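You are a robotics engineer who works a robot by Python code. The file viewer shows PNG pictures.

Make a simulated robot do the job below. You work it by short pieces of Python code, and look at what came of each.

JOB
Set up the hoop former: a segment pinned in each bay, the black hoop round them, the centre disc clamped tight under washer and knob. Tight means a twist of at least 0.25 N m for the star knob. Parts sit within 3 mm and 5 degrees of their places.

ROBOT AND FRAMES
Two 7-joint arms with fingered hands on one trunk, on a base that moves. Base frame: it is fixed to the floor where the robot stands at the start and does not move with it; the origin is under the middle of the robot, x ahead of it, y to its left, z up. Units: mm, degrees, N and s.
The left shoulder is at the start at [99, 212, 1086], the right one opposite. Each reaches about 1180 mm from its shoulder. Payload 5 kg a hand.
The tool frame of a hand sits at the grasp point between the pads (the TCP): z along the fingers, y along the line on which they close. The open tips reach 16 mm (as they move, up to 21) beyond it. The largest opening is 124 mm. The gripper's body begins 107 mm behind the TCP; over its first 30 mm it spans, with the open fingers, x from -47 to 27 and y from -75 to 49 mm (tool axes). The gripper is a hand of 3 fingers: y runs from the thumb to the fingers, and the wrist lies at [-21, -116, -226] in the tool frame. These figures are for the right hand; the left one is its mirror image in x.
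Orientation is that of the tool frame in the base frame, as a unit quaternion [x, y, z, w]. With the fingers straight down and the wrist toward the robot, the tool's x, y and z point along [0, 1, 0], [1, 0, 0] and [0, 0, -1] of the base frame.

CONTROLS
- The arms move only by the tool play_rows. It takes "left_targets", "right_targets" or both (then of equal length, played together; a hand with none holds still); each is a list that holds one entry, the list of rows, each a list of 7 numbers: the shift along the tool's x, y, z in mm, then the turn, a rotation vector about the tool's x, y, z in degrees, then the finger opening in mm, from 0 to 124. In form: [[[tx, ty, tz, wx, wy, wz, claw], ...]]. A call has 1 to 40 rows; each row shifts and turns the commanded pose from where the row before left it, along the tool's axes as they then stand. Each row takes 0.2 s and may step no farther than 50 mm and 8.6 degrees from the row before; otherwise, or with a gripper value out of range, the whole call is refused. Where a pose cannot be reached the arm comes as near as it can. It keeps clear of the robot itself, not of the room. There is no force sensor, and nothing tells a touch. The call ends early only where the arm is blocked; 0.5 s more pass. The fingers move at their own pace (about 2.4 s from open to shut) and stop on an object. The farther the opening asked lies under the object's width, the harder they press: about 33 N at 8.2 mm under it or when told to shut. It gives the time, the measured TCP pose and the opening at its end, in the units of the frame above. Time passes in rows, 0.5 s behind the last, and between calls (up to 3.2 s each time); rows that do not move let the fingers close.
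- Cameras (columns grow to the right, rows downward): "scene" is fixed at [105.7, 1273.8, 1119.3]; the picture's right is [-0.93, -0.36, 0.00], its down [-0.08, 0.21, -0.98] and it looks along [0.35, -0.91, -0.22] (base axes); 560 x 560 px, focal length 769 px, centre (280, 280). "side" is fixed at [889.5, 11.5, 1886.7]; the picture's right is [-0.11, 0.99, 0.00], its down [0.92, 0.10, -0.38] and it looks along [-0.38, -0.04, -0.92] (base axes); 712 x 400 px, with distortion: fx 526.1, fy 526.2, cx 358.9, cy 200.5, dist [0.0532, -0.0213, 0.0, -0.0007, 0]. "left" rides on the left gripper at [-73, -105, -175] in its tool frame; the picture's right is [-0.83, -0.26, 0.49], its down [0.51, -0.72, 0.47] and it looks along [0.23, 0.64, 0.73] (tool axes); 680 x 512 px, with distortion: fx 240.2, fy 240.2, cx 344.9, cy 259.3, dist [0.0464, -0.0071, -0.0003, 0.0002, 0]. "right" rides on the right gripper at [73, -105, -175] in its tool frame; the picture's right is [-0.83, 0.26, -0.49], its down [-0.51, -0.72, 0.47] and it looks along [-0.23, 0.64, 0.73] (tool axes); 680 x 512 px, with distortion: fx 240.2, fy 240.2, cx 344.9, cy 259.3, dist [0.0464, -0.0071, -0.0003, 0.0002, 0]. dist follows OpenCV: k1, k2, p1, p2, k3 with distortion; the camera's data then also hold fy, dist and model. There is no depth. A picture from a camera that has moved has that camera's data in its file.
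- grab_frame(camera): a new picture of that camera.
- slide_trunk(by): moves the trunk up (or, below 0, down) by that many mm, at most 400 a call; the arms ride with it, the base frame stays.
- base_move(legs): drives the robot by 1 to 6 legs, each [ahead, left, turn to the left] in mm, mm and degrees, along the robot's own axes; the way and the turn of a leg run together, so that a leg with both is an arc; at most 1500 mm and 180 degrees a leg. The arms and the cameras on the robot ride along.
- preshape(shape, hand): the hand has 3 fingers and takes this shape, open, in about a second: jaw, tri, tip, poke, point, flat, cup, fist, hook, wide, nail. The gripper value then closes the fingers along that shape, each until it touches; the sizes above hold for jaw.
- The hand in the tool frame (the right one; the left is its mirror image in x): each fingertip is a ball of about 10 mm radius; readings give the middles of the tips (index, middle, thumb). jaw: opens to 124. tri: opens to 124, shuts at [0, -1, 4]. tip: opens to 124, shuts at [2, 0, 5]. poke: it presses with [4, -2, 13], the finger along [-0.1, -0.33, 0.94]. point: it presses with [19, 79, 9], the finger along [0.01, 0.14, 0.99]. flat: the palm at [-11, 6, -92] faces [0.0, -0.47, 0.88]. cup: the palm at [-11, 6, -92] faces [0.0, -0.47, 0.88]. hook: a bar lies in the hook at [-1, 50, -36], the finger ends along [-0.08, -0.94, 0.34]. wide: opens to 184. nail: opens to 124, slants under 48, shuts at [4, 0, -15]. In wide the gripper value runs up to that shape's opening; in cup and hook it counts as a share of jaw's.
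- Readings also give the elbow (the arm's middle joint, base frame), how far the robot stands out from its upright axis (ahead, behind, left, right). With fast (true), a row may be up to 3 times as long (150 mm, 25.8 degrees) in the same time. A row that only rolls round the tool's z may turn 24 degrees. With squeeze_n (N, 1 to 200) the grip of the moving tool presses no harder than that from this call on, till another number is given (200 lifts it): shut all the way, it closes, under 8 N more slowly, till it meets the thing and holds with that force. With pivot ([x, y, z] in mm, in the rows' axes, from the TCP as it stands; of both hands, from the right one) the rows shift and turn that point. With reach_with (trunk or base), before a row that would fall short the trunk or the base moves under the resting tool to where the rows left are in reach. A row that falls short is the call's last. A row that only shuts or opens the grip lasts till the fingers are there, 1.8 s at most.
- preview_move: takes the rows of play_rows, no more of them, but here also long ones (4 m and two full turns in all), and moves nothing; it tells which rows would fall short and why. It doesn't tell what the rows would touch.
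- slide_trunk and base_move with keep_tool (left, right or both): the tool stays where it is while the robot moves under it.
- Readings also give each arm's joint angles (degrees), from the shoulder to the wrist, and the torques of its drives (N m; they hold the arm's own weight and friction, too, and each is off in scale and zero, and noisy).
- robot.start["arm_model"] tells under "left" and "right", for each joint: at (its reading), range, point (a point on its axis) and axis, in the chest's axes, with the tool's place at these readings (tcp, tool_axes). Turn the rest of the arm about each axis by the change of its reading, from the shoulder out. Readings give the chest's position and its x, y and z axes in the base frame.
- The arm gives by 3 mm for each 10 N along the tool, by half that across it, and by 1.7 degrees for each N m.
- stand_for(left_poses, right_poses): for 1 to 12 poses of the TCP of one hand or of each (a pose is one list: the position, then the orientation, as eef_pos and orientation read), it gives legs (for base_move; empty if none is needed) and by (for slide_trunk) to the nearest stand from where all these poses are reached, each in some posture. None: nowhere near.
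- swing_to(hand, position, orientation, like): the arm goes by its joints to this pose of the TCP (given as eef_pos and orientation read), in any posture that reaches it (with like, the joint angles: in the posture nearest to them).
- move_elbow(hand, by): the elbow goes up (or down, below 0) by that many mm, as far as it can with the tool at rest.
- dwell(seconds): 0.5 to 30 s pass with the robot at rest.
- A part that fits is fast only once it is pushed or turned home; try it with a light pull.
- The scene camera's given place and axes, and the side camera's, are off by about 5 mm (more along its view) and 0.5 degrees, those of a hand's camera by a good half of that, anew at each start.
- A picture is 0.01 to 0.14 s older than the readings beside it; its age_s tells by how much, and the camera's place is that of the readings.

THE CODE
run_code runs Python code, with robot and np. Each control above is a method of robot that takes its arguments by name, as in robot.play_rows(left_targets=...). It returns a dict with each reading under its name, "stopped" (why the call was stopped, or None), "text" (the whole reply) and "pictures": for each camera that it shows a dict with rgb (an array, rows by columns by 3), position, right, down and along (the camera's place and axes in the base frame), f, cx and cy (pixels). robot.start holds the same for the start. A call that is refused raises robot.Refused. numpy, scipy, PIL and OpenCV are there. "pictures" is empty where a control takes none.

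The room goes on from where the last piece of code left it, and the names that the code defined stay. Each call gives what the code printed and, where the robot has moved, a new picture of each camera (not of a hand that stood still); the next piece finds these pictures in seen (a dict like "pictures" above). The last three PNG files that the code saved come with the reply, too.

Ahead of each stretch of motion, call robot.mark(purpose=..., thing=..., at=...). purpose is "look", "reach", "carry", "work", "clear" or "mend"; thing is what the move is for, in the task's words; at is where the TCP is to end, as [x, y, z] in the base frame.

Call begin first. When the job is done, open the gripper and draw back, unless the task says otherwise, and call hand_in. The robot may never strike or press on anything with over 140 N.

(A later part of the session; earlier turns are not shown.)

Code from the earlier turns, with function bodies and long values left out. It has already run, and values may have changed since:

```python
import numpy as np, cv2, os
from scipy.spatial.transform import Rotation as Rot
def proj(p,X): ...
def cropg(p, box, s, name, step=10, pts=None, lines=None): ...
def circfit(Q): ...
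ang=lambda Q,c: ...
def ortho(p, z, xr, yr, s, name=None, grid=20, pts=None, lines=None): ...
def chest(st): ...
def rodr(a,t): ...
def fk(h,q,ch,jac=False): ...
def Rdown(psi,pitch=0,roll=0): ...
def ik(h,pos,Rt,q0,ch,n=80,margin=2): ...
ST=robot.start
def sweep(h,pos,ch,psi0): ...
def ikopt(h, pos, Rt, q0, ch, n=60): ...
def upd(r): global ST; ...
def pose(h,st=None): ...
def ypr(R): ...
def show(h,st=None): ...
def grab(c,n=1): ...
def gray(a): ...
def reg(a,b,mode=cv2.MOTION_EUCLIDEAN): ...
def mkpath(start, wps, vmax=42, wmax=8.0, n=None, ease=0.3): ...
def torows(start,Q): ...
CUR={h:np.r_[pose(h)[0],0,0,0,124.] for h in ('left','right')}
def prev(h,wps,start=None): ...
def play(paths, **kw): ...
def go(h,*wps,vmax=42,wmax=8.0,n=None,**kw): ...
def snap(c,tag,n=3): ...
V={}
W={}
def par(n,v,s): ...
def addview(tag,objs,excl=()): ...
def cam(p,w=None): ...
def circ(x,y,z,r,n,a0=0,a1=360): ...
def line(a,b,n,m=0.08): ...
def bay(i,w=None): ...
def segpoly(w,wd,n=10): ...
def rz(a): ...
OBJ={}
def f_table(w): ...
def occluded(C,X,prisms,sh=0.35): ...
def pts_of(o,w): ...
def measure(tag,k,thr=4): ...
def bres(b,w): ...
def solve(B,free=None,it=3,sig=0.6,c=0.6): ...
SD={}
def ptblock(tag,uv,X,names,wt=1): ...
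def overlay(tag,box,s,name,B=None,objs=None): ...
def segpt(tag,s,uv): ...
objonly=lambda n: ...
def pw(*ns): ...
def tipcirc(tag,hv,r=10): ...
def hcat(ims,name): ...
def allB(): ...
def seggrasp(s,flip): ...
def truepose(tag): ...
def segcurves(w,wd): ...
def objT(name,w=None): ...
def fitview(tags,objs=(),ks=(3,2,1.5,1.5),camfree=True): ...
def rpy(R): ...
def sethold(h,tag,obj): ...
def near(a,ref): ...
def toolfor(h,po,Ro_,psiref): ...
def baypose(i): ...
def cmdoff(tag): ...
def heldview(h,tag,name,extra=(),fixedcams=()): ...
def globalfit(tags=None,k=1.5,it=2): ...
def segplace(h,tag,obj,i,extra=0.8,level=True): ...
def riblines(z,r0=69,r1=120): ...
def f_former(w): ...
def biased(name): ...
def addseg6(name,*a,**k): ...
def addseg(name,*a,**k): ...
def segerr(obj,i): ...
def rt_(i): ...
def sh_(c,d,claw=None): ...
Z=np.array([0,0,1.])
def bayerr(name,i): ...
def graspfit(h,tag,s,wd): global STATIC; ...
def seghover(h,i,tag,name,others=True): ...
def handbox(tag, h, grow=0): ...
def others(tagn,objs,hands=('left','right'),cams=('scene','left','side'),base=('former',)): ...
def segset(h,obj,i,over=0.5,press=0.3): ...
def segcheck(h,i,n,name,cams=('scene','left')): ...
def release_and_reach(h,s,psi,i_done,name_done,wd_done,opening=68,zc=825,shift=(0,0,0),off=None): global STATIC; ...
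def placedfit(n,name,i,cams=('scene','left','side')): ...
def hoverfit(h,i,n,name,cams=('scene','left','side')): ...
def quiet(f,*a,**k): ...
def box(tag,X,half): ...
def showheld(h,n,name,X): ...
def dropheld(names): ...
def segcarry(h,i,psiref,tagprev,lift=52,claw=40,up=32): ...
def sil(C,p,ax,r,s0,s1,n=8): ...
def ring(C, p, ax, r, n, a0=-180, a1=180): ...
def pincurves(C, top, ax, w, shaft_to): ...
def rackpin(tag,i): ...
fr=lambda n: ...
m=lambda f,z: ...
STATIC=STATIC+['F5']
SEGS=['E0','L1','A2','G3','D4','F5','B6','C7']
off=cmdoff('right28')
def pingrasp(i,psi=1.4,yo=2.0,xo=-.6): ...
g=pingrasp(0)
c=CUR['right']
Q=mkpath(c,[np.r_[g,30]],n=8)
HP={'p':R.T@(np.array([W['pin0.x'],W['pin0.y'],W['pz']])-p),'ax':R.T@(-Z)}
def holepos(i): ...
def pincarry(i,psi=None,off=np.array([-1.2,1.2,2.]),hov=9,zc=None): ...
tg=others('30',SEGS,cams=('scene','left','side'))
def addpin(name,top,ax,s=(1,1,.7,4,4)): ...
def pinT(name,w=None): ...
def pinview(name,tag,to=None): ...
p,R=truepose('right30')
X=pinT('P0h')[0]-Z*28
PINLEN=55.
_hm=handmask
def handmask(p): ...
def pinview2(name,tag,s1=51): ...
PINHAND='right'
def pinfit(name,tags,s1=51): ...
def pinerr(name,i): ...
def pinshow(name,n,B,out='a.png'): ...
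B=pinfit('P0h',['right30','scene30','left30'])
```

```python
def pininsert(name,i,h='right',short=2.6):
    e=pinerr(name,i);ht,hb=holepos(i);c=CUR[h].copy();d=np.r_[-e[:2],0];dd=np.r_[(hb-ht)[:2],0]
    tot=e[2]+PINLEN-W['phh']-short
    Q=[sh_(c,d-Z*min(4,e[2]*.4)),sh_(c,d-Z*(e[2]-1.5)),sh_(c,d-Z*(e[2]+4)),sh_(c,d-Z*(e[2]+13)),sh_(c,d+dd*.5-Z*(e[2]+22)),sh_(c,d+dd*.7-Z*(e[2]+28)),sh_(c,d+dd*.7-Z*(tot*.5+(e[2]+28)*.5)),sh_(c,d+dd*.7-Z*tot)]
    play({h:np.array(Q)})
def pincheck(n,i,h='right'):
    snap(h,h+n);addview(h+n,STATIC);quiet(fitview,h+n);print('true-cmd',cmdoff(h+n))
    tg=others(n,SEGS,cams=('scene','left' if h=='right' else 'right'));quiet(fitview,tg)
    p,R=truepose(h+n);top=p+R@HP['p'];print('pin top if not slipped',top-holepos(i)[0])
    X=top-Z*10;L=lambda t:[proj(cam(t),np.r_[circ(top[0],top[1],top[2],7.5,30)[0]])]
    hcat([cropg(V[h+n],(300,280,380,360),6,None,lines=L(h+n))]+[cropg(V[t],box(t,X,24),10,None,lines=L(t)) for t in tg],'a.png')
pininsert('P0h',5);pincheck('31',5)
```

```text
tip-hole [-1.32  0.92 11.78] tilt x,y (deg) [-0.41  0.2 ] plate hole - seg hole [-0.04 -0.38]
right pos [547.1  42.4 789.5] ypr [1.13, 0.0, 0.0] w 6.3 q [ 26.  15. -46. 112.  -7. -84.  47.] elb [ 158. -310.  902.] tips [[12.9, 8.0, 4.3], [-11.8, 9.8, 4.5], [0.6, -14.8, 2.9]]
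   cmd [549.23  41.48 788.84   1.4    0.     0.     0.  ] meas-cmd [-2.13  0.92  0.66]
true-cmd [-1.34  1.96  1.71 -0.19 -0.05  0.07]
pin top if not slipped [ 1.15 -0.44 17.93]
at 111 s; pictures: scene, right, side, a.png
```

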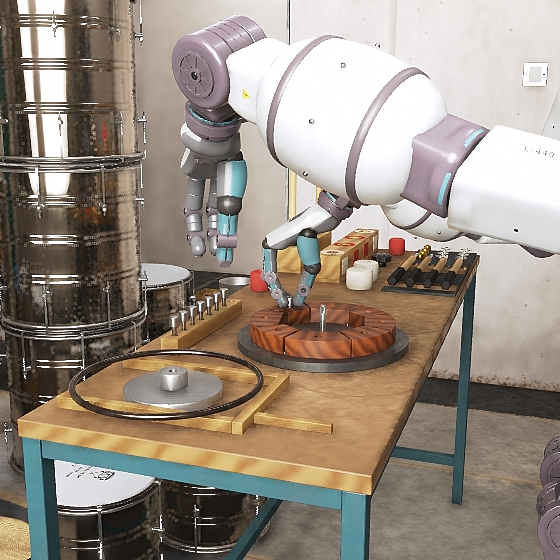

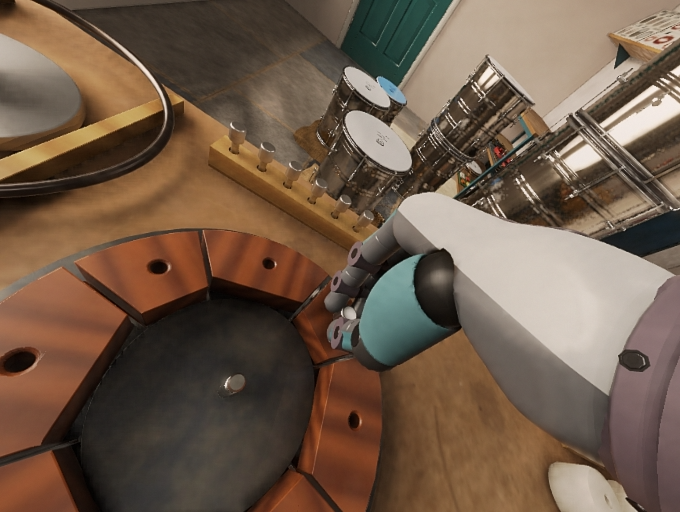

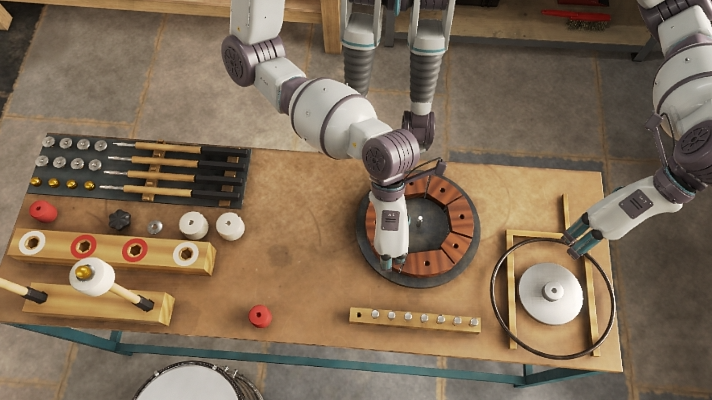

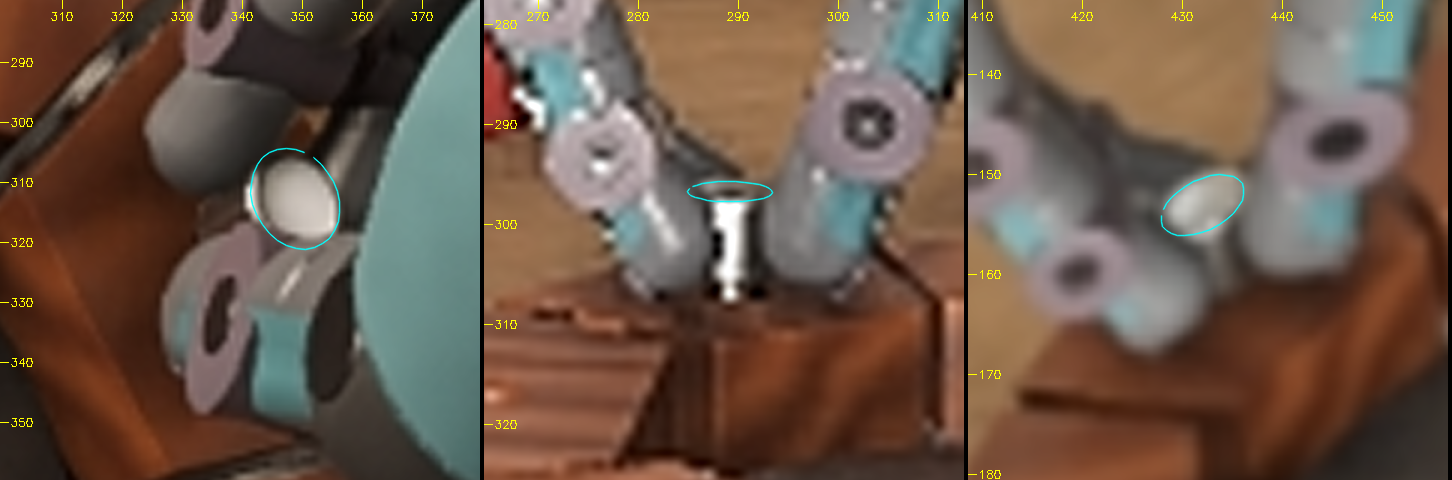

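```python
def pinnext(k,psi=1.4,opening=24,zc=823,off=np.array([-1.,1.3,2.])):
    c=CUR['right'].copy();c[6]=opening;g=pingrasp(k,psi,yo=1.0,xo=-.6)
    robot.mark(purpose="reach",thing="pin",at=g[:3].round().tolist());g[:3]-=off
    m=lambda f,z:np.r_[c[:2]*(1-f)+g[:2]*f,z,c[3]*(1-f)+g[3]*f,0,0,opening]
    Q=np.r_[[c],mkpath(c,[m(0,c[2]+20),m(.15,zc),m(.85,zc),m(1,g[2]+20),m(1,g[2])],vmax=38),[np.r_[g,0]]]
    play({'right':Q},squeeze_n=12)
def seatedpin(i,tags):
    # height of a placed pin's head over its segment, from its top outline
    nm=f'sp{i}';ht,hb=holepos(i);par(nm+'.x',hb[0],.6);par(nm+'.y',hb[1],.6);par(nm+'.z',ht[2]+16.4,3)
    sv={t:(V[t]['objs'],V[t].get('occs',[])) for t in tags}
    for k in (3,2,1.2):
        B=[]
        for t in tags:
            C=cam(t)['position'];o=nm+'@'+t
            OBJ[o]=dict(f=lambda w,C=C:pincurves(C,np.array([w[nm+'.x'],w[nm+'.y'],w[nm+'.z']]),-Z,w,20)[:3],names=[nm+'.x',nm+'.y',nm+'.z'],occ=lambda w:[])
            V[t]['objs']=[o];V[t]['occs']=[];B+=measure(t,k)
        if B: solve(B,lambda n:n.startswith(nm+'.'),it=2)
    for t in tags: V[t]['objs'],V[t]['occs']=sv[t]
    print('pin in bay',i,'top over segment %.2f (%.2f)'%(W[nm+'.z']-ht[2],SD.get(nm+'.z',9)),'xy-plate hole',np.array([W[nm+'.x'],W[nm+'.y']])-hb[:2],[(b['tag'],len(b['idx'])) for b in B])
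def pingot(k,n,prev_i):
    snap('right','right'+n);addview('right'+n,STATIC);quiet(fitview,'right'+n);print('true-cmd',cmdoff('right'+n))
    p,R=truepose('right'+n);HP['p']=R.T@(np.array([W[f'pin{k}.x'],W[f'pin{k}.y'],W['pz']])-p);HP['ax']=R.T@(-Z);print('pin in tool',HP['p'])
    tg=others(n,SEGS,cams=('scene','left'));quiet(fitview,tg)
    if prev_i is not None: seatedpin(prev_i,tg+['right'+n])
    assert 3<ST['right_width']<10
    HP['p'][:2]=HP['p'][:2]*.4+np.array([-1.2,.6])*.6
def pinhover(name,n,i):
    snap('right','right'+n);addview('right'+n,STATIC);quiet(fitview,'right'+n);print('true-cmd',cmdoff('right'+n))
    tg=others(n,SEGS,cams=('scene','left'));quiet(fitview,tg)
    p,R=truepose('right'+n);addpin(name,p+R@HP['p'],R@HP['ax'],s=(.8,.8,.4,2,2))
    B=pinfit(name,['right'+n]+tg);e=pinerr(name,i);pinshow(name,n,B);top,ax=pinT(name);HP['p']=R.T@(top-p);HP['ax']=R.T@ax;print('pin in tool',HP['p']);return e
pinnext(1);pingot(1,'32',5)
pincarry(6,zc=856,off=np.array([-1.3,1.9,2.6]))
e=pinhover('P1h','33',6)
```

```text
right pos [686.3  19.9 788.2] ypr [1.13, 0.0, 0.0] w 7.1 q [ 37.  12. -41.  96.   1. -77.  42.] elb [ 244. -293.  928.] tips [[11.8, 11.3, 5.1], [-12.1, 8.2, 3.7], [0.6, -14.8, 2.9]]
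   cmd [687.17  19.44 786.57   1.4    0.     0.     0.  ] meas-cmd [-0.87  0.46  1.63]
true-cmd [-0.79  1.12  1.7  -0.12 -0.03  0.1 ]
pin in tool [-0.41  0.8  -1.8 ]
pin in bay 5 top over segment 15.63 (0.42) xy-plate hole [0.06 0.13] [('scene32', 21), ('left32', 21)]
right pos [480.6   4.3 836.3] ypr [1.13, -0.08, 0.08] w 1.8 q [ 22.  20. -45. 126.  -7. -91.  47.] elb [ 119. -352.  900.] tips [[13.3, 11.2, 5.3], [-11.6, 5.7, 4.2], [0.6, -14.8, 2.9]]
   cmd [482.24   3.1  834.33   1.4    0.     0.     0.  ] meas-cmd [-1.64  1.2   1.97]
true-cmd [-1.51  1.4   2.85 -0.24 -0.19  0.11]
[('right33', 18, 0.46), ('scene33', 24, 0.2), ('left33', 22, 0.13)]
P1h.0=-0.05(0.36)  P1h.1=0.22(0.45)  P1h.2=-0.04(0.38)  P1h.3=0.16(0.82)  P1h.4=0.60(0.70)
tip-hole [-0.63 -0.13  9.21] tilt x,y (deg) [-0.44  0.18] plate hole - seg hole [-0.13 -0.96]
pin in tool [-0.68  0.7  -1.75]
at 119 s; pictures: scene, right, side, a.png
```

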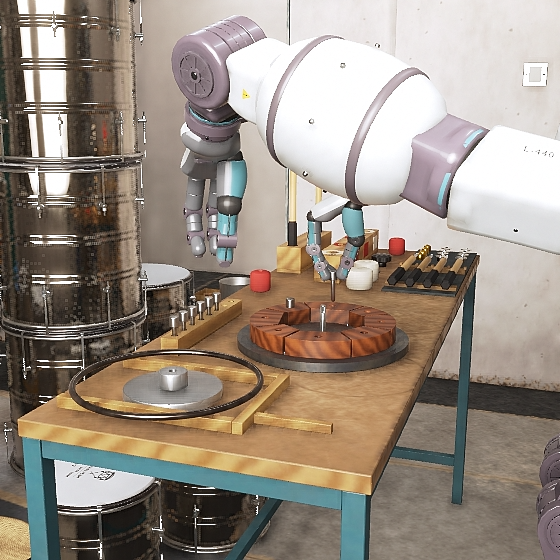

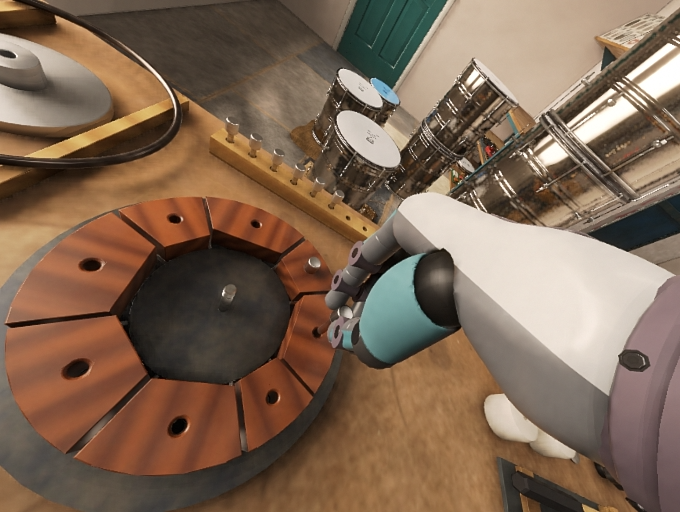

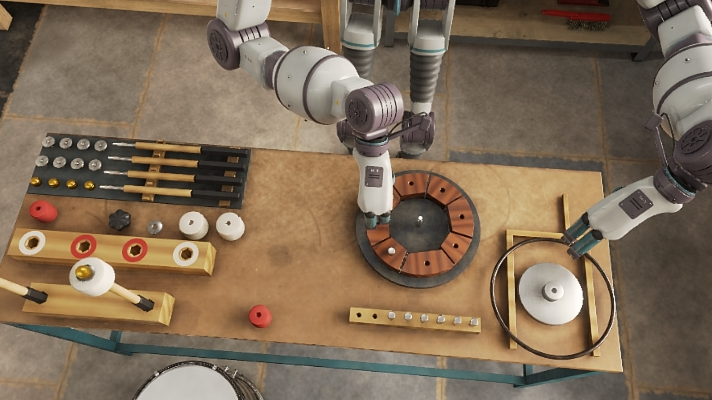

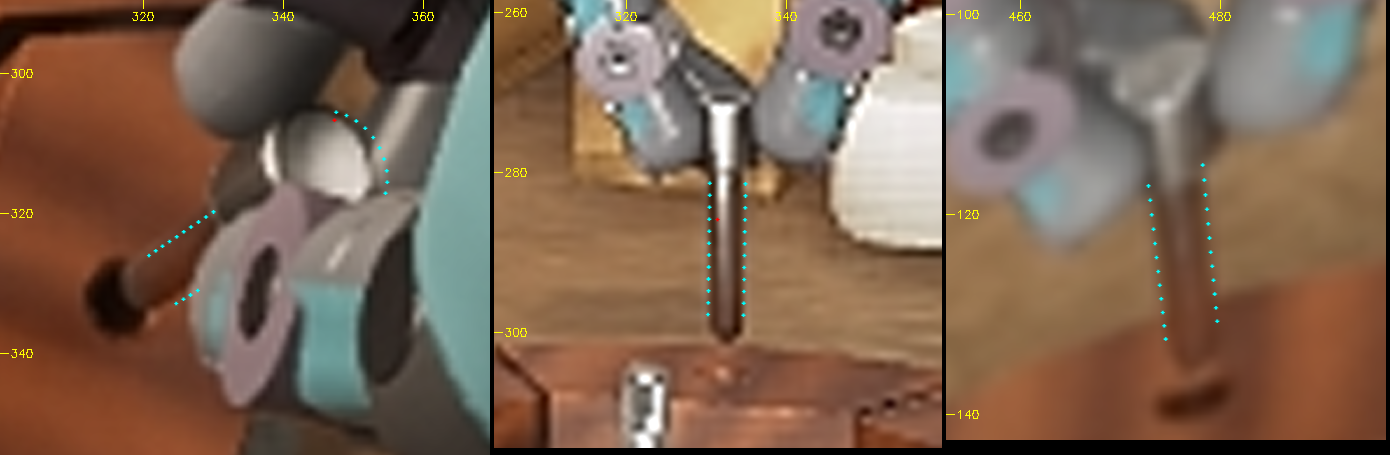

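```python
def pinview2(name,tag,s1=51):
    nm=f'{name}@{tag}';C=cam(tag)['position'];own=V[tag]['cam']==PINHAND
    def f(w):
        top,ax=pinT(name,w)
        if own:
            a,b=sil(C,top,ax,w['psr'],30,s1,10),sil(C,top,ax,w['psr'],min(44,s1-1),s1,4)
            q=cam(tag);k=0 if proj(q,a[0][0])[:,1].mean()<proj(q,a[1][0])[:,1].mean() else 1
            return [a[k],b[1-k],ring(C,top+ax*.4,ax,w['pr']-.5,10,-60,60)]
        return sil(C,top,ax,w['psr'],21,s1,12)+[ring(C,top+ax*PINLEN,ax,2.,4,140,220)]
    OBJ[nm]=dict(f=f,names=[f'{name}.{i}' for i in range(5)],occ=lambda w:[],wt=[1,1,.4] if own else [1,1,1 if V[tag]['cam']=='scene' else 0]);return nm
def pinfit(name,tags,s1=51):
    sv={t:(V[t]['objs'],V[t].get('occs',[])) for t in tags};best=None
    o=OBJ[name]
    for dy in (-2.5,0,2.5):
        for i in range(5): W[f'{name}.{i}']=0
        W[name+'.1']=dy
        for k in (2,1.5,1.2):
            B=[]
            for t in tags:
                V[t]['occs']=list(sv[t][0]);V[t]['objs']=[pinview2(name,t,s1)];V[t]['nomask']=True;B+=measure(t,k,thr=2.5)
            solve(B,lambda n:n.startswith(name+'.'),it=2,sig=.5)
        sc_=sum((b['wt']*np.exp(-(bres(b,W)/.4)**2)).sum() for b in B)
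        print('  start',dy,'score %.1f'%sc_,[round(W[f'{name}.{i}'],2) for i in range(5)])
        if best is None or sc_>best[0]: best=(sc_,B,[W[f'{name}.{i}'] for i in range(5)])
    for i in range(5): W[f'{name}.{i}']=best[2][i]
    B=best[1]
    for t in tags: V[t]['objs'],V[t]['occs']=sv[t];V[t]['nomask']=False
    print([(b['tag'],len(b['idx']),round(float(np.median(np.abs(bres(b,W)))),2)) for b in B]);return B
addpin('P0x',*pinT('P0h'),s=(1.5,2,.6,2,2));B=pinfit('P0x',['right30','scene30','left30']);pinerr('P0x',5)
addpin('P1h',*pinT('P1h'),s=(1.5,2,.6,2,2));B=pinfit('P1h',['right33','scene33','left33']);pinerr('P1h',6);pinshow('P1h','33',B)
```

```text
start -2.5 score 44.0 [np.float64(-0.03), np.float64(-1.08), np.float64(-0.39), np.float64(-1.99), np.float64(-1.45)]
  start 0 score 53.2 [np.float64(-0.18), np.float64(-0.02), np.float64(0.14), np.float64(-0.03), np.float64(-0.34)]
  start 2.5 score 53.9 [np.float64(-0.2), np.float64(-0.01), np.float64(0.14), np.float64(0.07), np.float64(-0.33)]
[('right30', 22, 0.15), ('scene30', 23, 0.1), ('left30', 24, 0.07)]
tip-hole [-1.23  0.97 11.91] tilt x,y (deg) [-0.08  0.27] plate hole - seg hole [-0.04 -0.38]
  start -2.5 score 33.3 [np.float64(0.41), np.float64(-2.89), np.float64(-0.5), np.float64(-0.95), np.float64(-0.6)]
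  start 0 score 42.6 [np.float64(-0.36), np.float64(1.49), np.float64(-0.83), np.float64(-0.51), np.float64(-0.03)]
  start 2.5 score 45.3 [np.float64(-0.55), np.float64(1.96), np.float64(-0.96), np.float64(-0.56), np.float64(-0.16)]
[('right33', 24, 0.31), ('scene33', 28, 0.2), ('left33', 23, 0.14)]
tip-hole [-1.05  1.35  8.25] tilt x,y (deg) [-0.28 -0.38] plate hole - seg hole [-0.13 -0.96]
at 119 s; pictures: a.png
```

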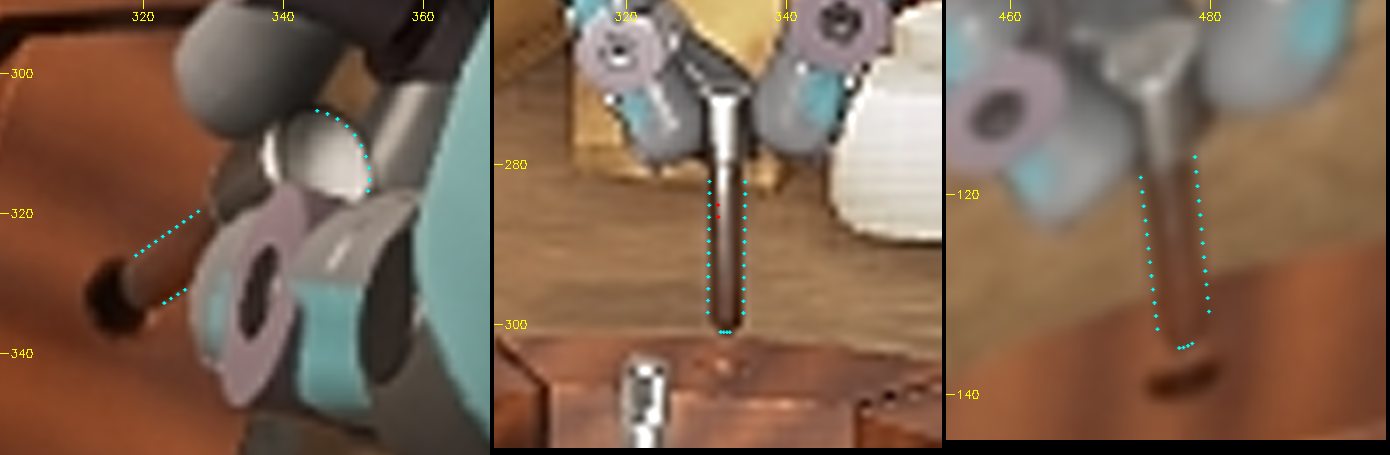

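```python
def pinhover(name,n,i):
    snap('right','right'+n);addview('right'+n,STATIC);quiet(fitview,'right'+n);print('true-cmd',cmdoff('right'+n))
    tg=others(n,SEGS,cams=('scene','left'));quiet(fitview,tg)
    p,R=truepose('right'+n);addpin(name,p+R@HP['p'],R@HP['ax'],s=(1.5,2,.6,2,2))
    B=pinfit(name,['right'+n]+tg);e=pinerr(name,i);pinshow(name,n,B,'b.png');top,ax=pinT(name);HP['p']=R.T@(top-p);HP['ax']=R.T@ax;print('pin in tool',HP['p']);return e
p,R=truepose('right33');top,ax=pinT('P1h');HP['p']=R.T@(top-p);HP['ax']=R.T@ax
e=pinhover('P1i','34',6)
assert np.linalg.norm(e[:2]-[-1.05,1.35])<1
pininsert('P1i',6);pincheck('35',6)
```

```text
true-cmd [-1.51  1.4   2.84 -0.23 -0.19  0.11]
  start -2.5 score 44.7 [np.float64(0.16), np.float64(-0.08), np.float64(-0.44), np.float64(-1.23), np.float64(-0.07)]
  start 0 score 46.9 [np.float64(0.06), np.float64(-0.04), np.float64(-0.33), np.float64(-0.28), np.float64(0.04)]
  start 2.5 score 46.5 [np.float64(0.09), np.float64(0.02), np.float64(-0.29), np.float64(-0.02), np.float64(0.19)]
[('right34', 24, 0.24), ('scene34', 28, 0.19), ('left34', 24, 0.09)]
tip-hole [-1.02  1.07  7.91] tilt x,y (deg) [-0.32 -0.65] plate hole - seg hole [-0.13 -0.96]
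pin in tool [ 1.33  0.23 -0.47]
tip-hole [-1.02  1.07  7.91] tilt x,y (deg) [-0.32 -0.65] plate hole - seg hole [-0.13 -0.96]
right pos [481.7   2.1 791.5] ypr [1.13, 0.0, 0.0] w 1.9 q [ 20.  21. -46. 122.  -8. -86.  49.] elb [ 105. -360.  900.] tips [[12.3, 10.8, 5.2], [-11.6, 5.7, 4.2], [-0.2, -14.7, 4.2]]
   cmd [483.16   1.36 790.42   1.4    0.     0.     0.  ] meas-cmd [-1.46  0.74  1.08]
true-cmd [-1.1   2.03  1.97 -0.18 -0.05  0.13]
pin top if not slipped [ 0.62  0.59 18.12]
at 121 s; pictures: scene, right, side, b.png, a.png
```

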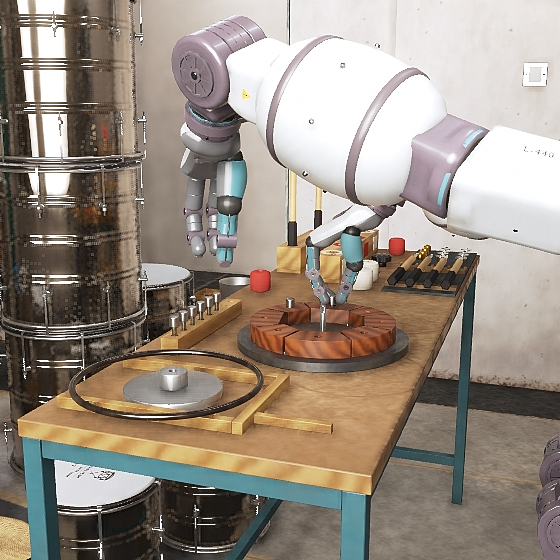

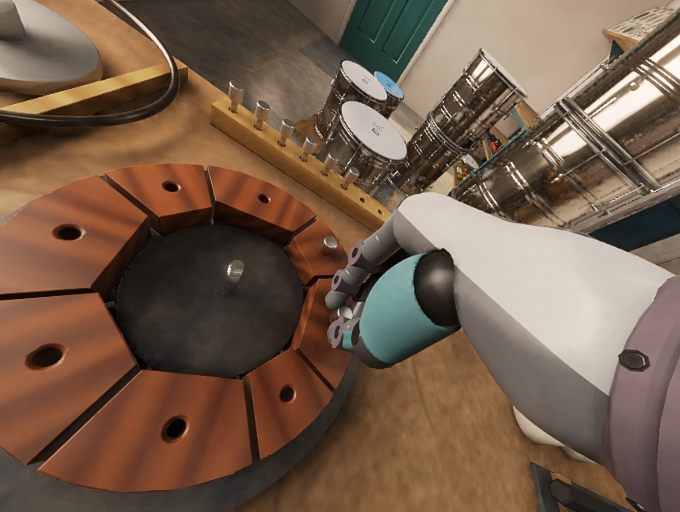

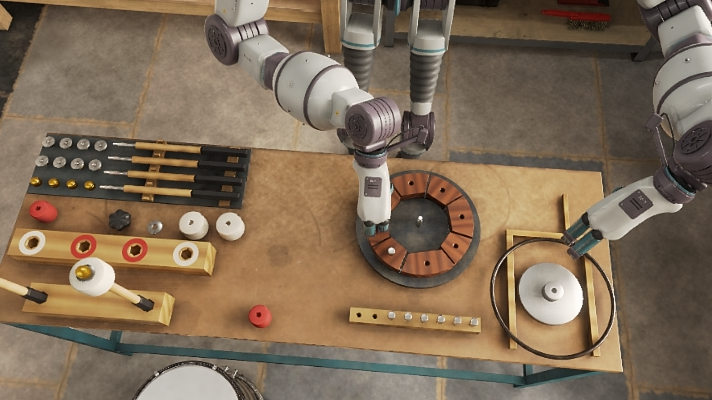

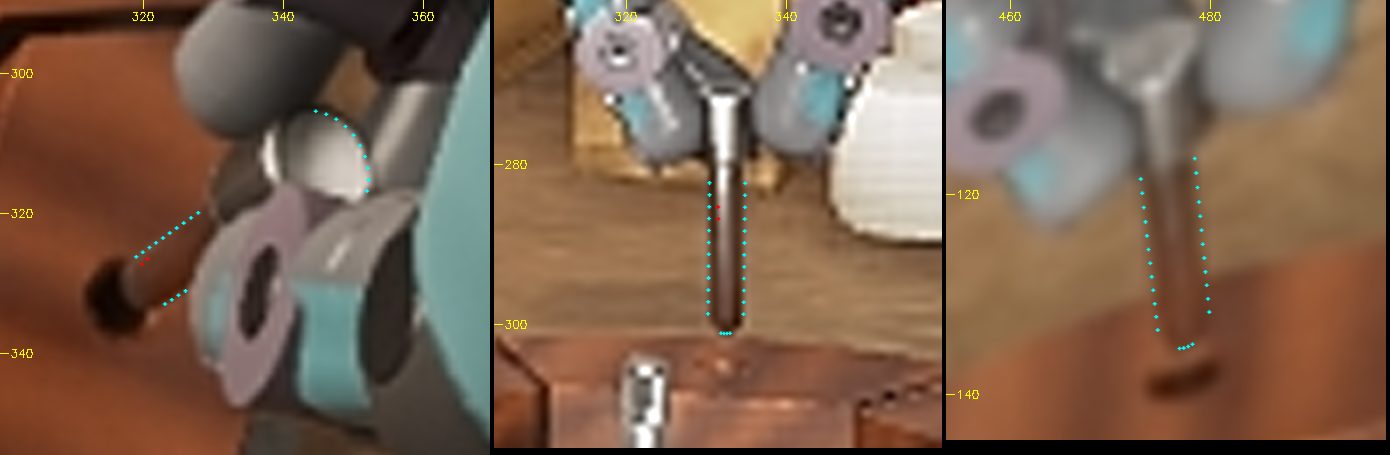

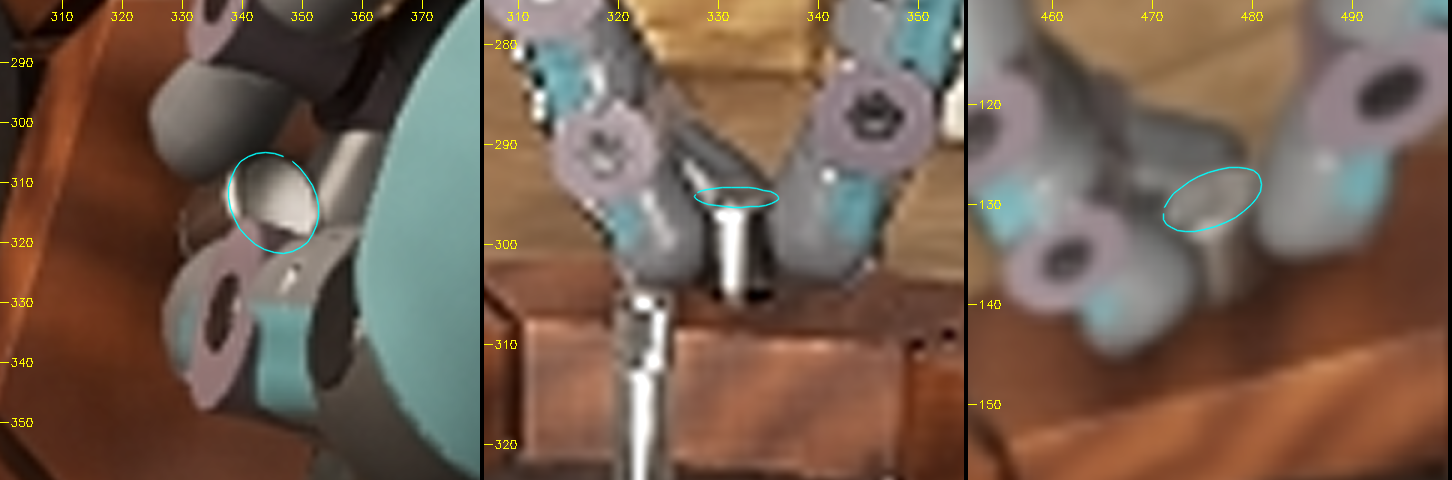

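```python
def pinnext(k,psi=1.4,opening=24,zc=823,off=np.array([-.9,1.2,1.8])):
    c=CUR['right'].copy();c[6]=opening;g=pingrasp(k,psi,yo=1.5,xo=-1.3);g[2]-=1.3
    robot.mark(purpose="reach",thing="pin",at=g[:3].round().tolist());g[:3]-=off
    m=lambda f,z:np.r_[c[:2]*(1-f)+g[:2]*f,z,c[3]*(1-f)+g[3]*f,0,0,opening]
    Q=np.r_[[c],mkpath(c,[m(0,c[2]+20),m(.15,zc),m(.85,zc),m(1,g[2]+20),m(1,g[2])],vmax=38),[np.r_[g,0]]]
    play({'right':Q},squeeze_n=12)
pinnext(2);pingot(2,'36',6)
pincarry(7,zc=860,off=np.array([-1.3,1.6,2.6]))
e=pinhover('P2h','37',7)
```

```text
right pos [684.9  53.8 787.7] ypr [1.13, 0.0, 0.0] w 4.5 q [ 40.  12. -46.  94.   1. -78.  46.] elb [ 264. -283.  940.] tips [[11.5, 8.2, 5.4], [-13.8, 12.9, 4.3], [-1.0, -12.7, 2.9]]
   cmd [685.67  54.21 785.47   1.4    0.     0.     0.  ] meas-cmd [-0.77 -0.41  2.23]
true-cmd [-0.59  0.77  2.24 -0.08 -0.05  0.11]
pin in tool [-0.85  1.2  -2.36]
pin in bay 6 top over segment 14.93 (0.42) xy-plate hole [0.44 0.19] [('scene36', 20), ('left36', 19)]
right pos [412.   22.2 835.3] ypr [1.13, -0.08, 0.08] w 4.2 q [ 20.  23. -54. 131. -12. -95.  54.] elb [ 104. -370.  908.] tips [[12.3, 6.2, 5.1], [-13.2, 11.9, 5.4], [-0.4, -14.4, 2.9]]
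   cmd [413.53  20.84 833.76   1.4    0.     0.     0.  ] meas-cmd [-1.53  1.36  1.54]
true-cmd [-1.72  1.6   1.9  -0.21 -0.17  0.15]
  start -2.5 score 34.5 [np.float64(0.54), np.float64(-1.34), np.float64(-0.52), np.float64(-0.65), np.float64(2.19)]
  start 0 score 35.0 [np.float64(0.67), np.float64(-1.3), np.float64(-0.64), np.float64(0.84), np.float64(2.6)]
  start 2.5 score 34.5 [np.float64(0.63), np.float64(1.2), np.float64(-0.45), np.float64(1.97), np.float64(3.28)]
[('right37', 21, 0.31), ('scene37', 23, 0.27), ('left37', 22, 0.22)]
tip-hole [-1.86 -0.56  7.7 ] tilt x,y (deg) [-2.47  0.88] plate hole - seg hole [-0.5  -0.34]
pin in tool [-2.47  1.75 -1.71]
at 129 s; pictures: scene, right, side, b.png
```

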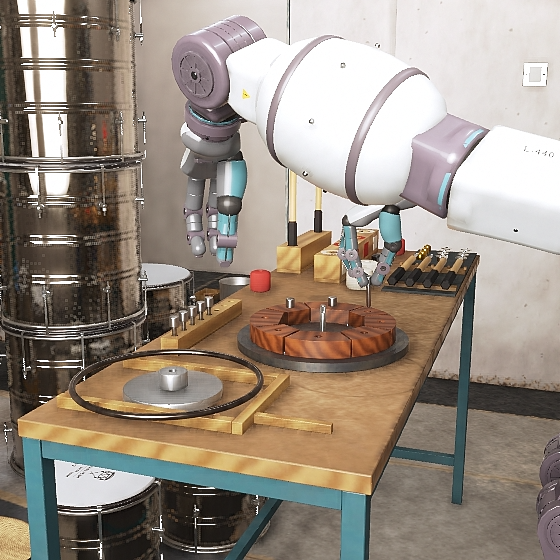

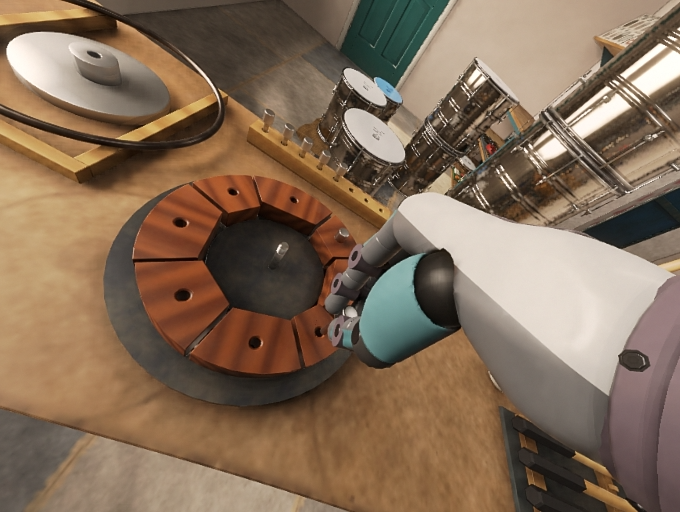

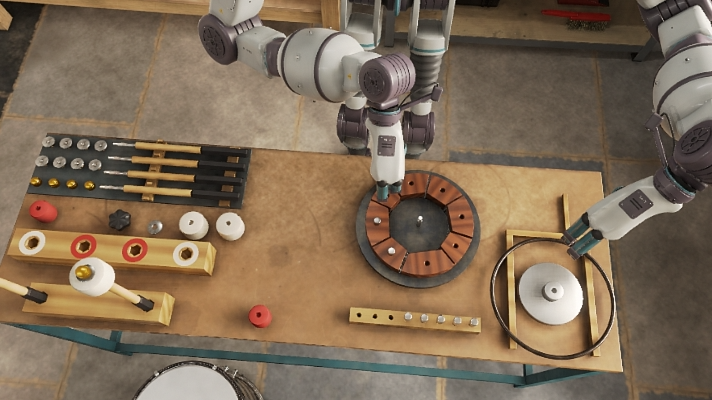

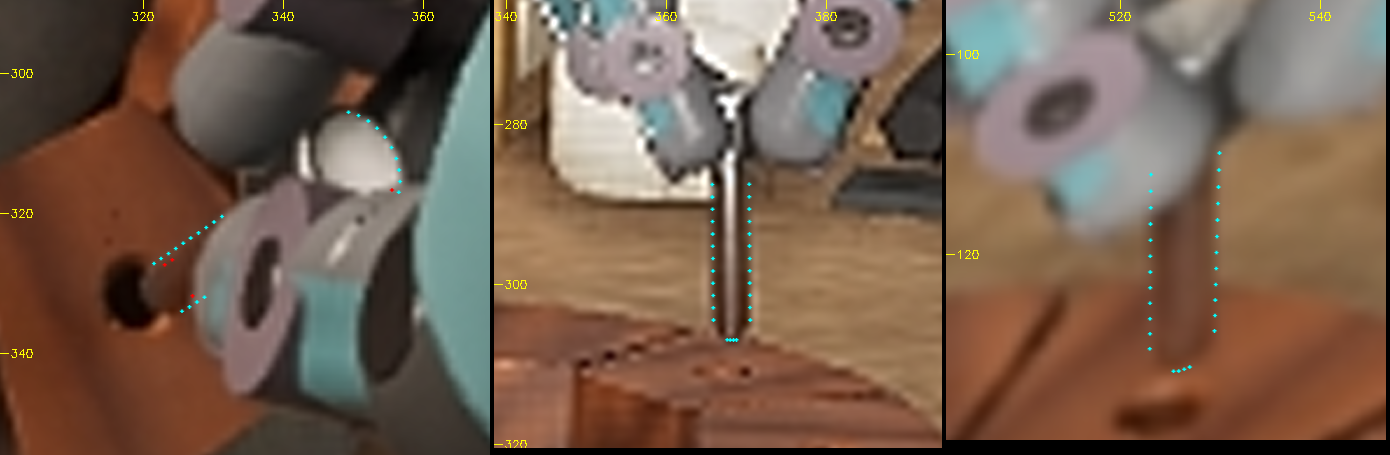

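```python
def pinview2(name,tag,s1=51):
    nm=f'{name}@{tag}';C=cam(tag)['position'];own=V[tag]['cam']==PINHAND;s0=21 if V[tag]['cam']=='scene' else 31
    def f(w):
        top,ax=pinT(name,w)
        if own:
            a,b=sil(C,top,ax,w['psr'],30,s1,10),sil(C,top,ax,w['psr'],min(46,s1-1),s1,3)
            q=cam(tag);k=0 if proj(q,a[0][0])[:,1].mean()<proj(q,a[1][0])[:,1].mean() else 1
            return [a[k],b[1-k],ring(C,top+ax*.4,ax,w['pr']-.5,10,-60,60)]
        return sil(C,top,ax,w['psr'],s0,s1,12)+[ring(C,top+ax*PINLEN,ax,2.,4,140,220)]
    OBJ[nm]=dict(f=f,names=[f'{name}.{i}' for i in range(5)],occ=lambda w:[],wt=[1,1,.6] if own else [1,1,1 if V[tag]['cam']=='scene' else 0]);return nm
top,ax=pinT('P2h');addpin('P2h',top,-Z,s=(1.5,2,.6,2,2));B=pinfit('P2h',['right37','scene37','left37']);pinerr('P2h',7);pinshow('P2h','37',B)
X=pinT('P2h')[0]-Z*32;ht,hb=holepos(7)
vl=lambda t:[proj(cam(t),[ht,ht+Z*60])]
hcat([cropg(V['right37'],(305,295,365,345),9,None,lines=vl('right37'))]+[cropg(V[c+'37'],box(c+'37',X,hf),s,None,lines=vl(c+'37')) for c,hf,s in (('scene',26,9),('left',20,11))],'b.png')
```

```text
start -2.5 score 40.5 [np.float64(0.09), np.float64(-0.37), np.float64(-0.63), np.float64(0.1), np.float64(3.0)]
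  start 0 score 39.9 [np.float64(0.07), np.float64(-0.34), np.float64(-0.61), np.float64(0.47), np.float64(3.05)]
  start 2.5 score 41.4 [np.float64(0.0), np.float64(-0.02), np.float64(-0.48), np.float64(1.53), np.float64(3.1)]
[('right37', 18, 0.24), ('scene37', 24, 0.22), ('left37', 24, 0.15)]
tip-hole [-2.13 -0.12  7.26] tilt x,y (deg) [-3.1   1.53] plate hole - seg hole [-0.5  -0.34]
at 129 s; pictures: a.png, b.png
```

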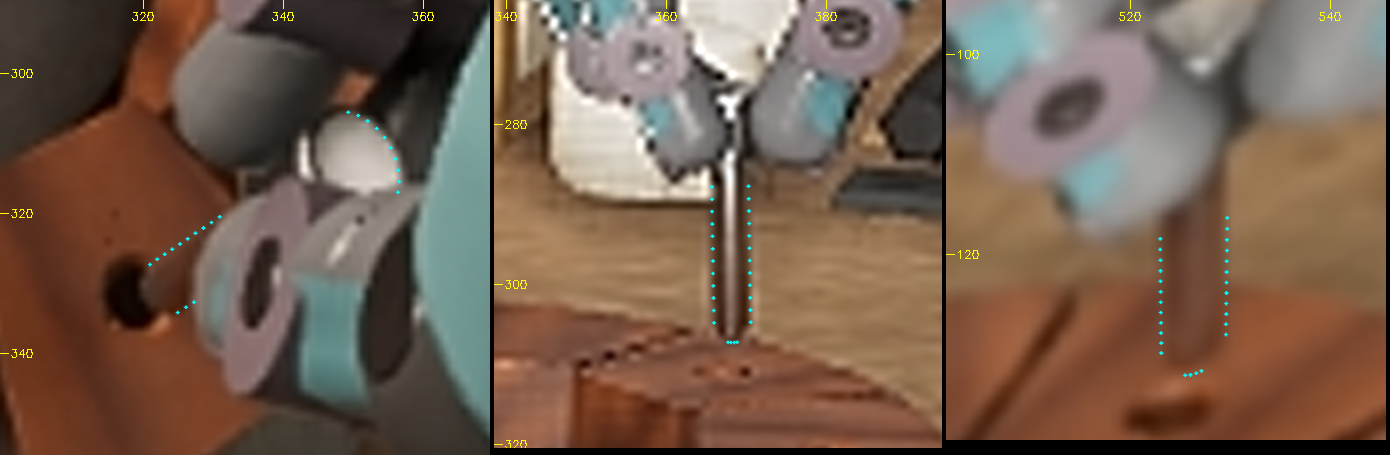

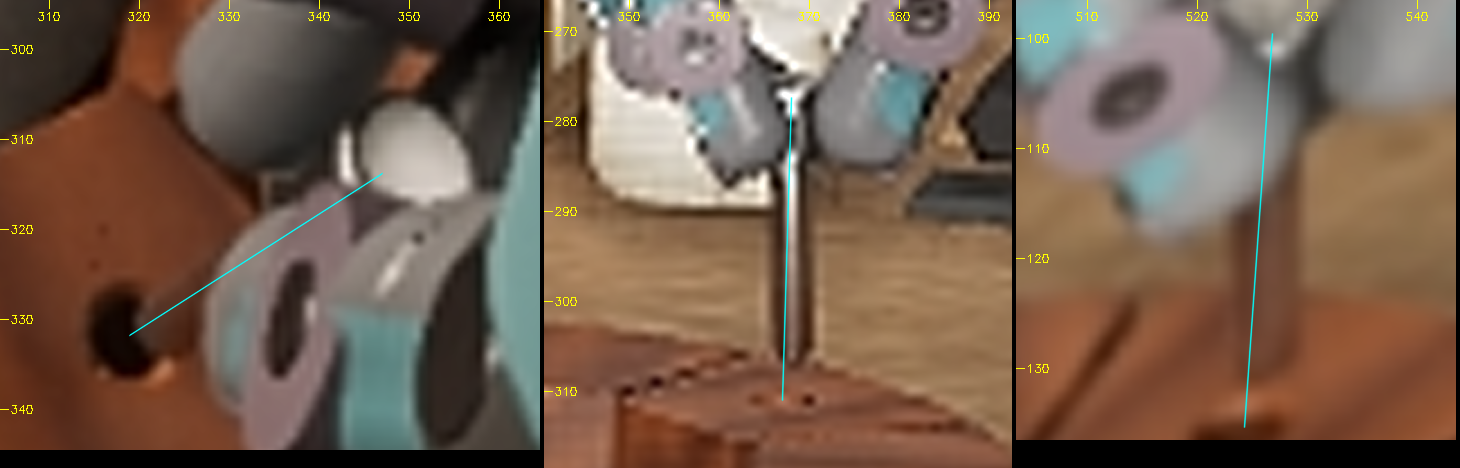

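```python
def pininsert(name,i,h='right',short=2.8,gain=.85):
    e=pinerr(name,i);ht,hb=holepos(i);c=CUR[h].copy();top,ax=pinT(name);dd=np.r_[(hb-ht)[:2],0]
    d=np.r_[-e[:2],0];rv=np.cross(ax,-Z)*gain
    if np.degrees(np.linalg.norm(rv))>.9:
        Rc=Rot.from_rotvec(rv).as_matrix();R=Rdown(*c[3:6]);a=R@HP['p']+ax*PINLEN
        d=d+a-Rc@a;e2=ypr(Rc@R);e2[0]=near(e2[0],c[3]);c[3:6]=e2
    tot=e[2]+PINLEN-W['phh']-short
    Q=[sh_(c,d-Z*min(4,e[2]*.4)),sh_(c,d-Z*(e[2]-1.5)),sh_(c,d-Z*(e[2]+4)),sh_(c,d-Z*(e[2]+13)),sh_(c,d+dd*.5-Z*(e[2]+22)),sh_(c,d+dd*.7-Z*(e[2]+28)),sh_(c,d+dd*.7-Z*(tot*.5+(e[2]+28)*.5)),sh_(c,d+dd*.7-Z*tot)]
    play({h:np.array(Q)})
p,R=truepose('right37');top,ax=pinT('P2h');HP['p']=R.T@(top-p);HP['ax']=R.T@ax
pininsert('P2h',7);pincheck('38',7)
```

```text
tip-hole [-2.13 -0.12  7.26] tilt x,y (deg) [-3.1   1.53] plate hole - seg hole [-0.5  -0.34]
right pos [410.7  22.5 789.6] ypr [1.16, -2.42, -1.16] w 4.2 q [ 19.  24. -57. 126. -17. -89.  57.] elb [  93. -377.  910.] tips [[12.3, 6.2, 5.1], [-13.2, 11.9, 5.4], [-0.4, -14.4, 2.9]]
   cmd [412.84  21.94 790.65   1.43  -2.6   -1.36   0.  ] meas-cmd [-2.14  0.56 -1.05]
true-cmd [-1.45  2.18  1.22 -0.22  0.23  0.12]
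pin top if not slipped [ 0.38  0.13 18.51]
at 131 s; pictures: scene, right, side, a.png
```

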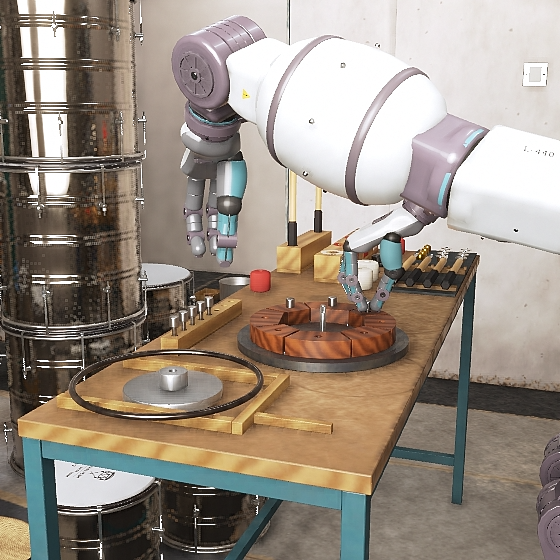

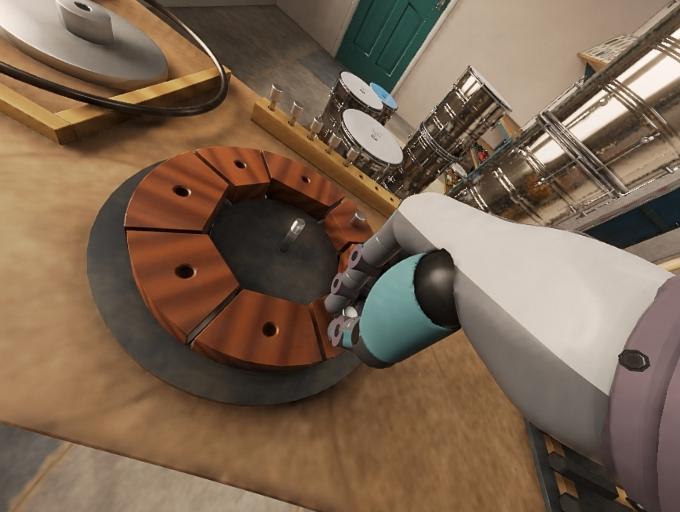

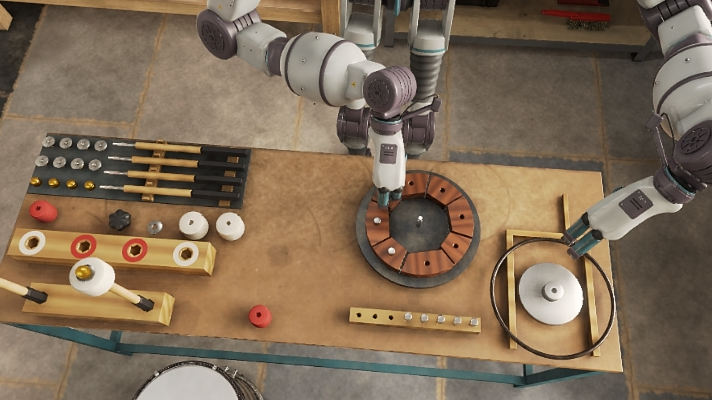

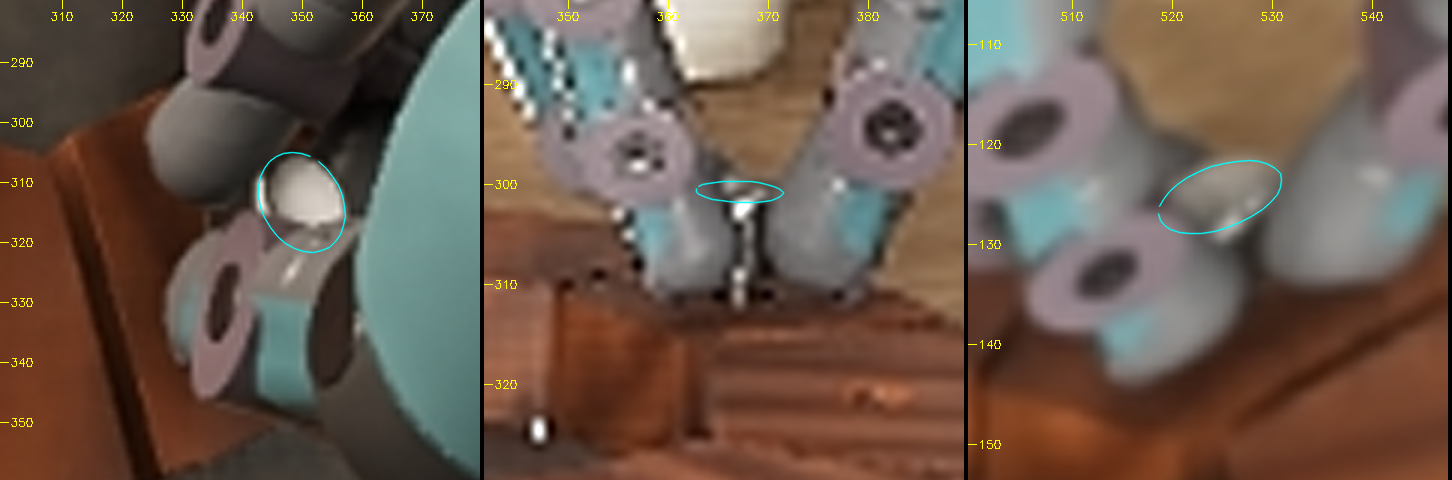

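```python
pinnext(3,zc=826);pingot(3,'39',7)
pincarry(0,zc=862,off=np.array([-1.5,1.7,2.0]))
e=pinhover('P3h','40',0)
```

```text
right pos [683.3  88.7 785.7] ypr [1.13, -0.08, -0.24] w 6.6 q [ 41.   9. -48.  91.  -1. -78.  48.] elb [ 271. -258.  939.] tips [[12.3, 10.2, 5.2], [-11.8, 11.4, 4.9], [0.0, -16.1, 3.0]]
   cmd [684.94  88.19 785.47   1.4    0.     0.     0.  ] meas-cmd [-1.64  0.51  0.23]
true-cmd [-0.93  1.19  0.8  -0.16 -0.21 -0.15]
pin in tool [-1.29  1.55 -3.8 ]
pin in bay 7 top over segment 15.73 (0.38) xy-plate hole [-0.26 -0.07] [('scene39', 23), ('left39', 23)]
right pos [375.2  73.6 833.4] ypr [1.3, -0.08, -0.24] w 4.9 q [ 21.  18. -61. 130. -17. -99.  58.] elb [ 107. -333.  896.] tips [[12.3, 10.2, 5.2], [-11.8, 11.4, 4.9], [0.2, -14.7, 3.3]]
   cmd [377.03  74.32 832.93   1.4    0.     0.     0.  ] meas-cmd [-1.83 -0.72  0.47]
true-cmd [-1.71  0.74  2.09 -0.04 -0.08 -0.06]
  start -2.5 score 31.2 [np.float64(0.51), np.float64(-0.45), np.float64(-0.13), np.float64(-2.15), np.float64(-0.05)]
  start 0 score 41.5 [np.float64(0.63), np.float64(0.94), np.float64(0.11), np.float64(-1.11), np.float64(0.38)]
  start 2.5 score 44.2 [np.float64(1.08), np.float64(0.49), np.float64(-0.82), np.float64(-0.28), np.float64(1.27)]
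[('right40', 20, 0.12), ('scene40', 27, 0.15), ('left40', 24, 0.35)]
tip-hole [-0.34 -0.62  8.29] tilt x,y (deg) [-1.39 -0.2 ] plate hole - seg hole [-0.63 -0.27]
pin in tool [-0.74  2.2  -2.98]
at 140 s; pictures: scene, right, side, b.png
```

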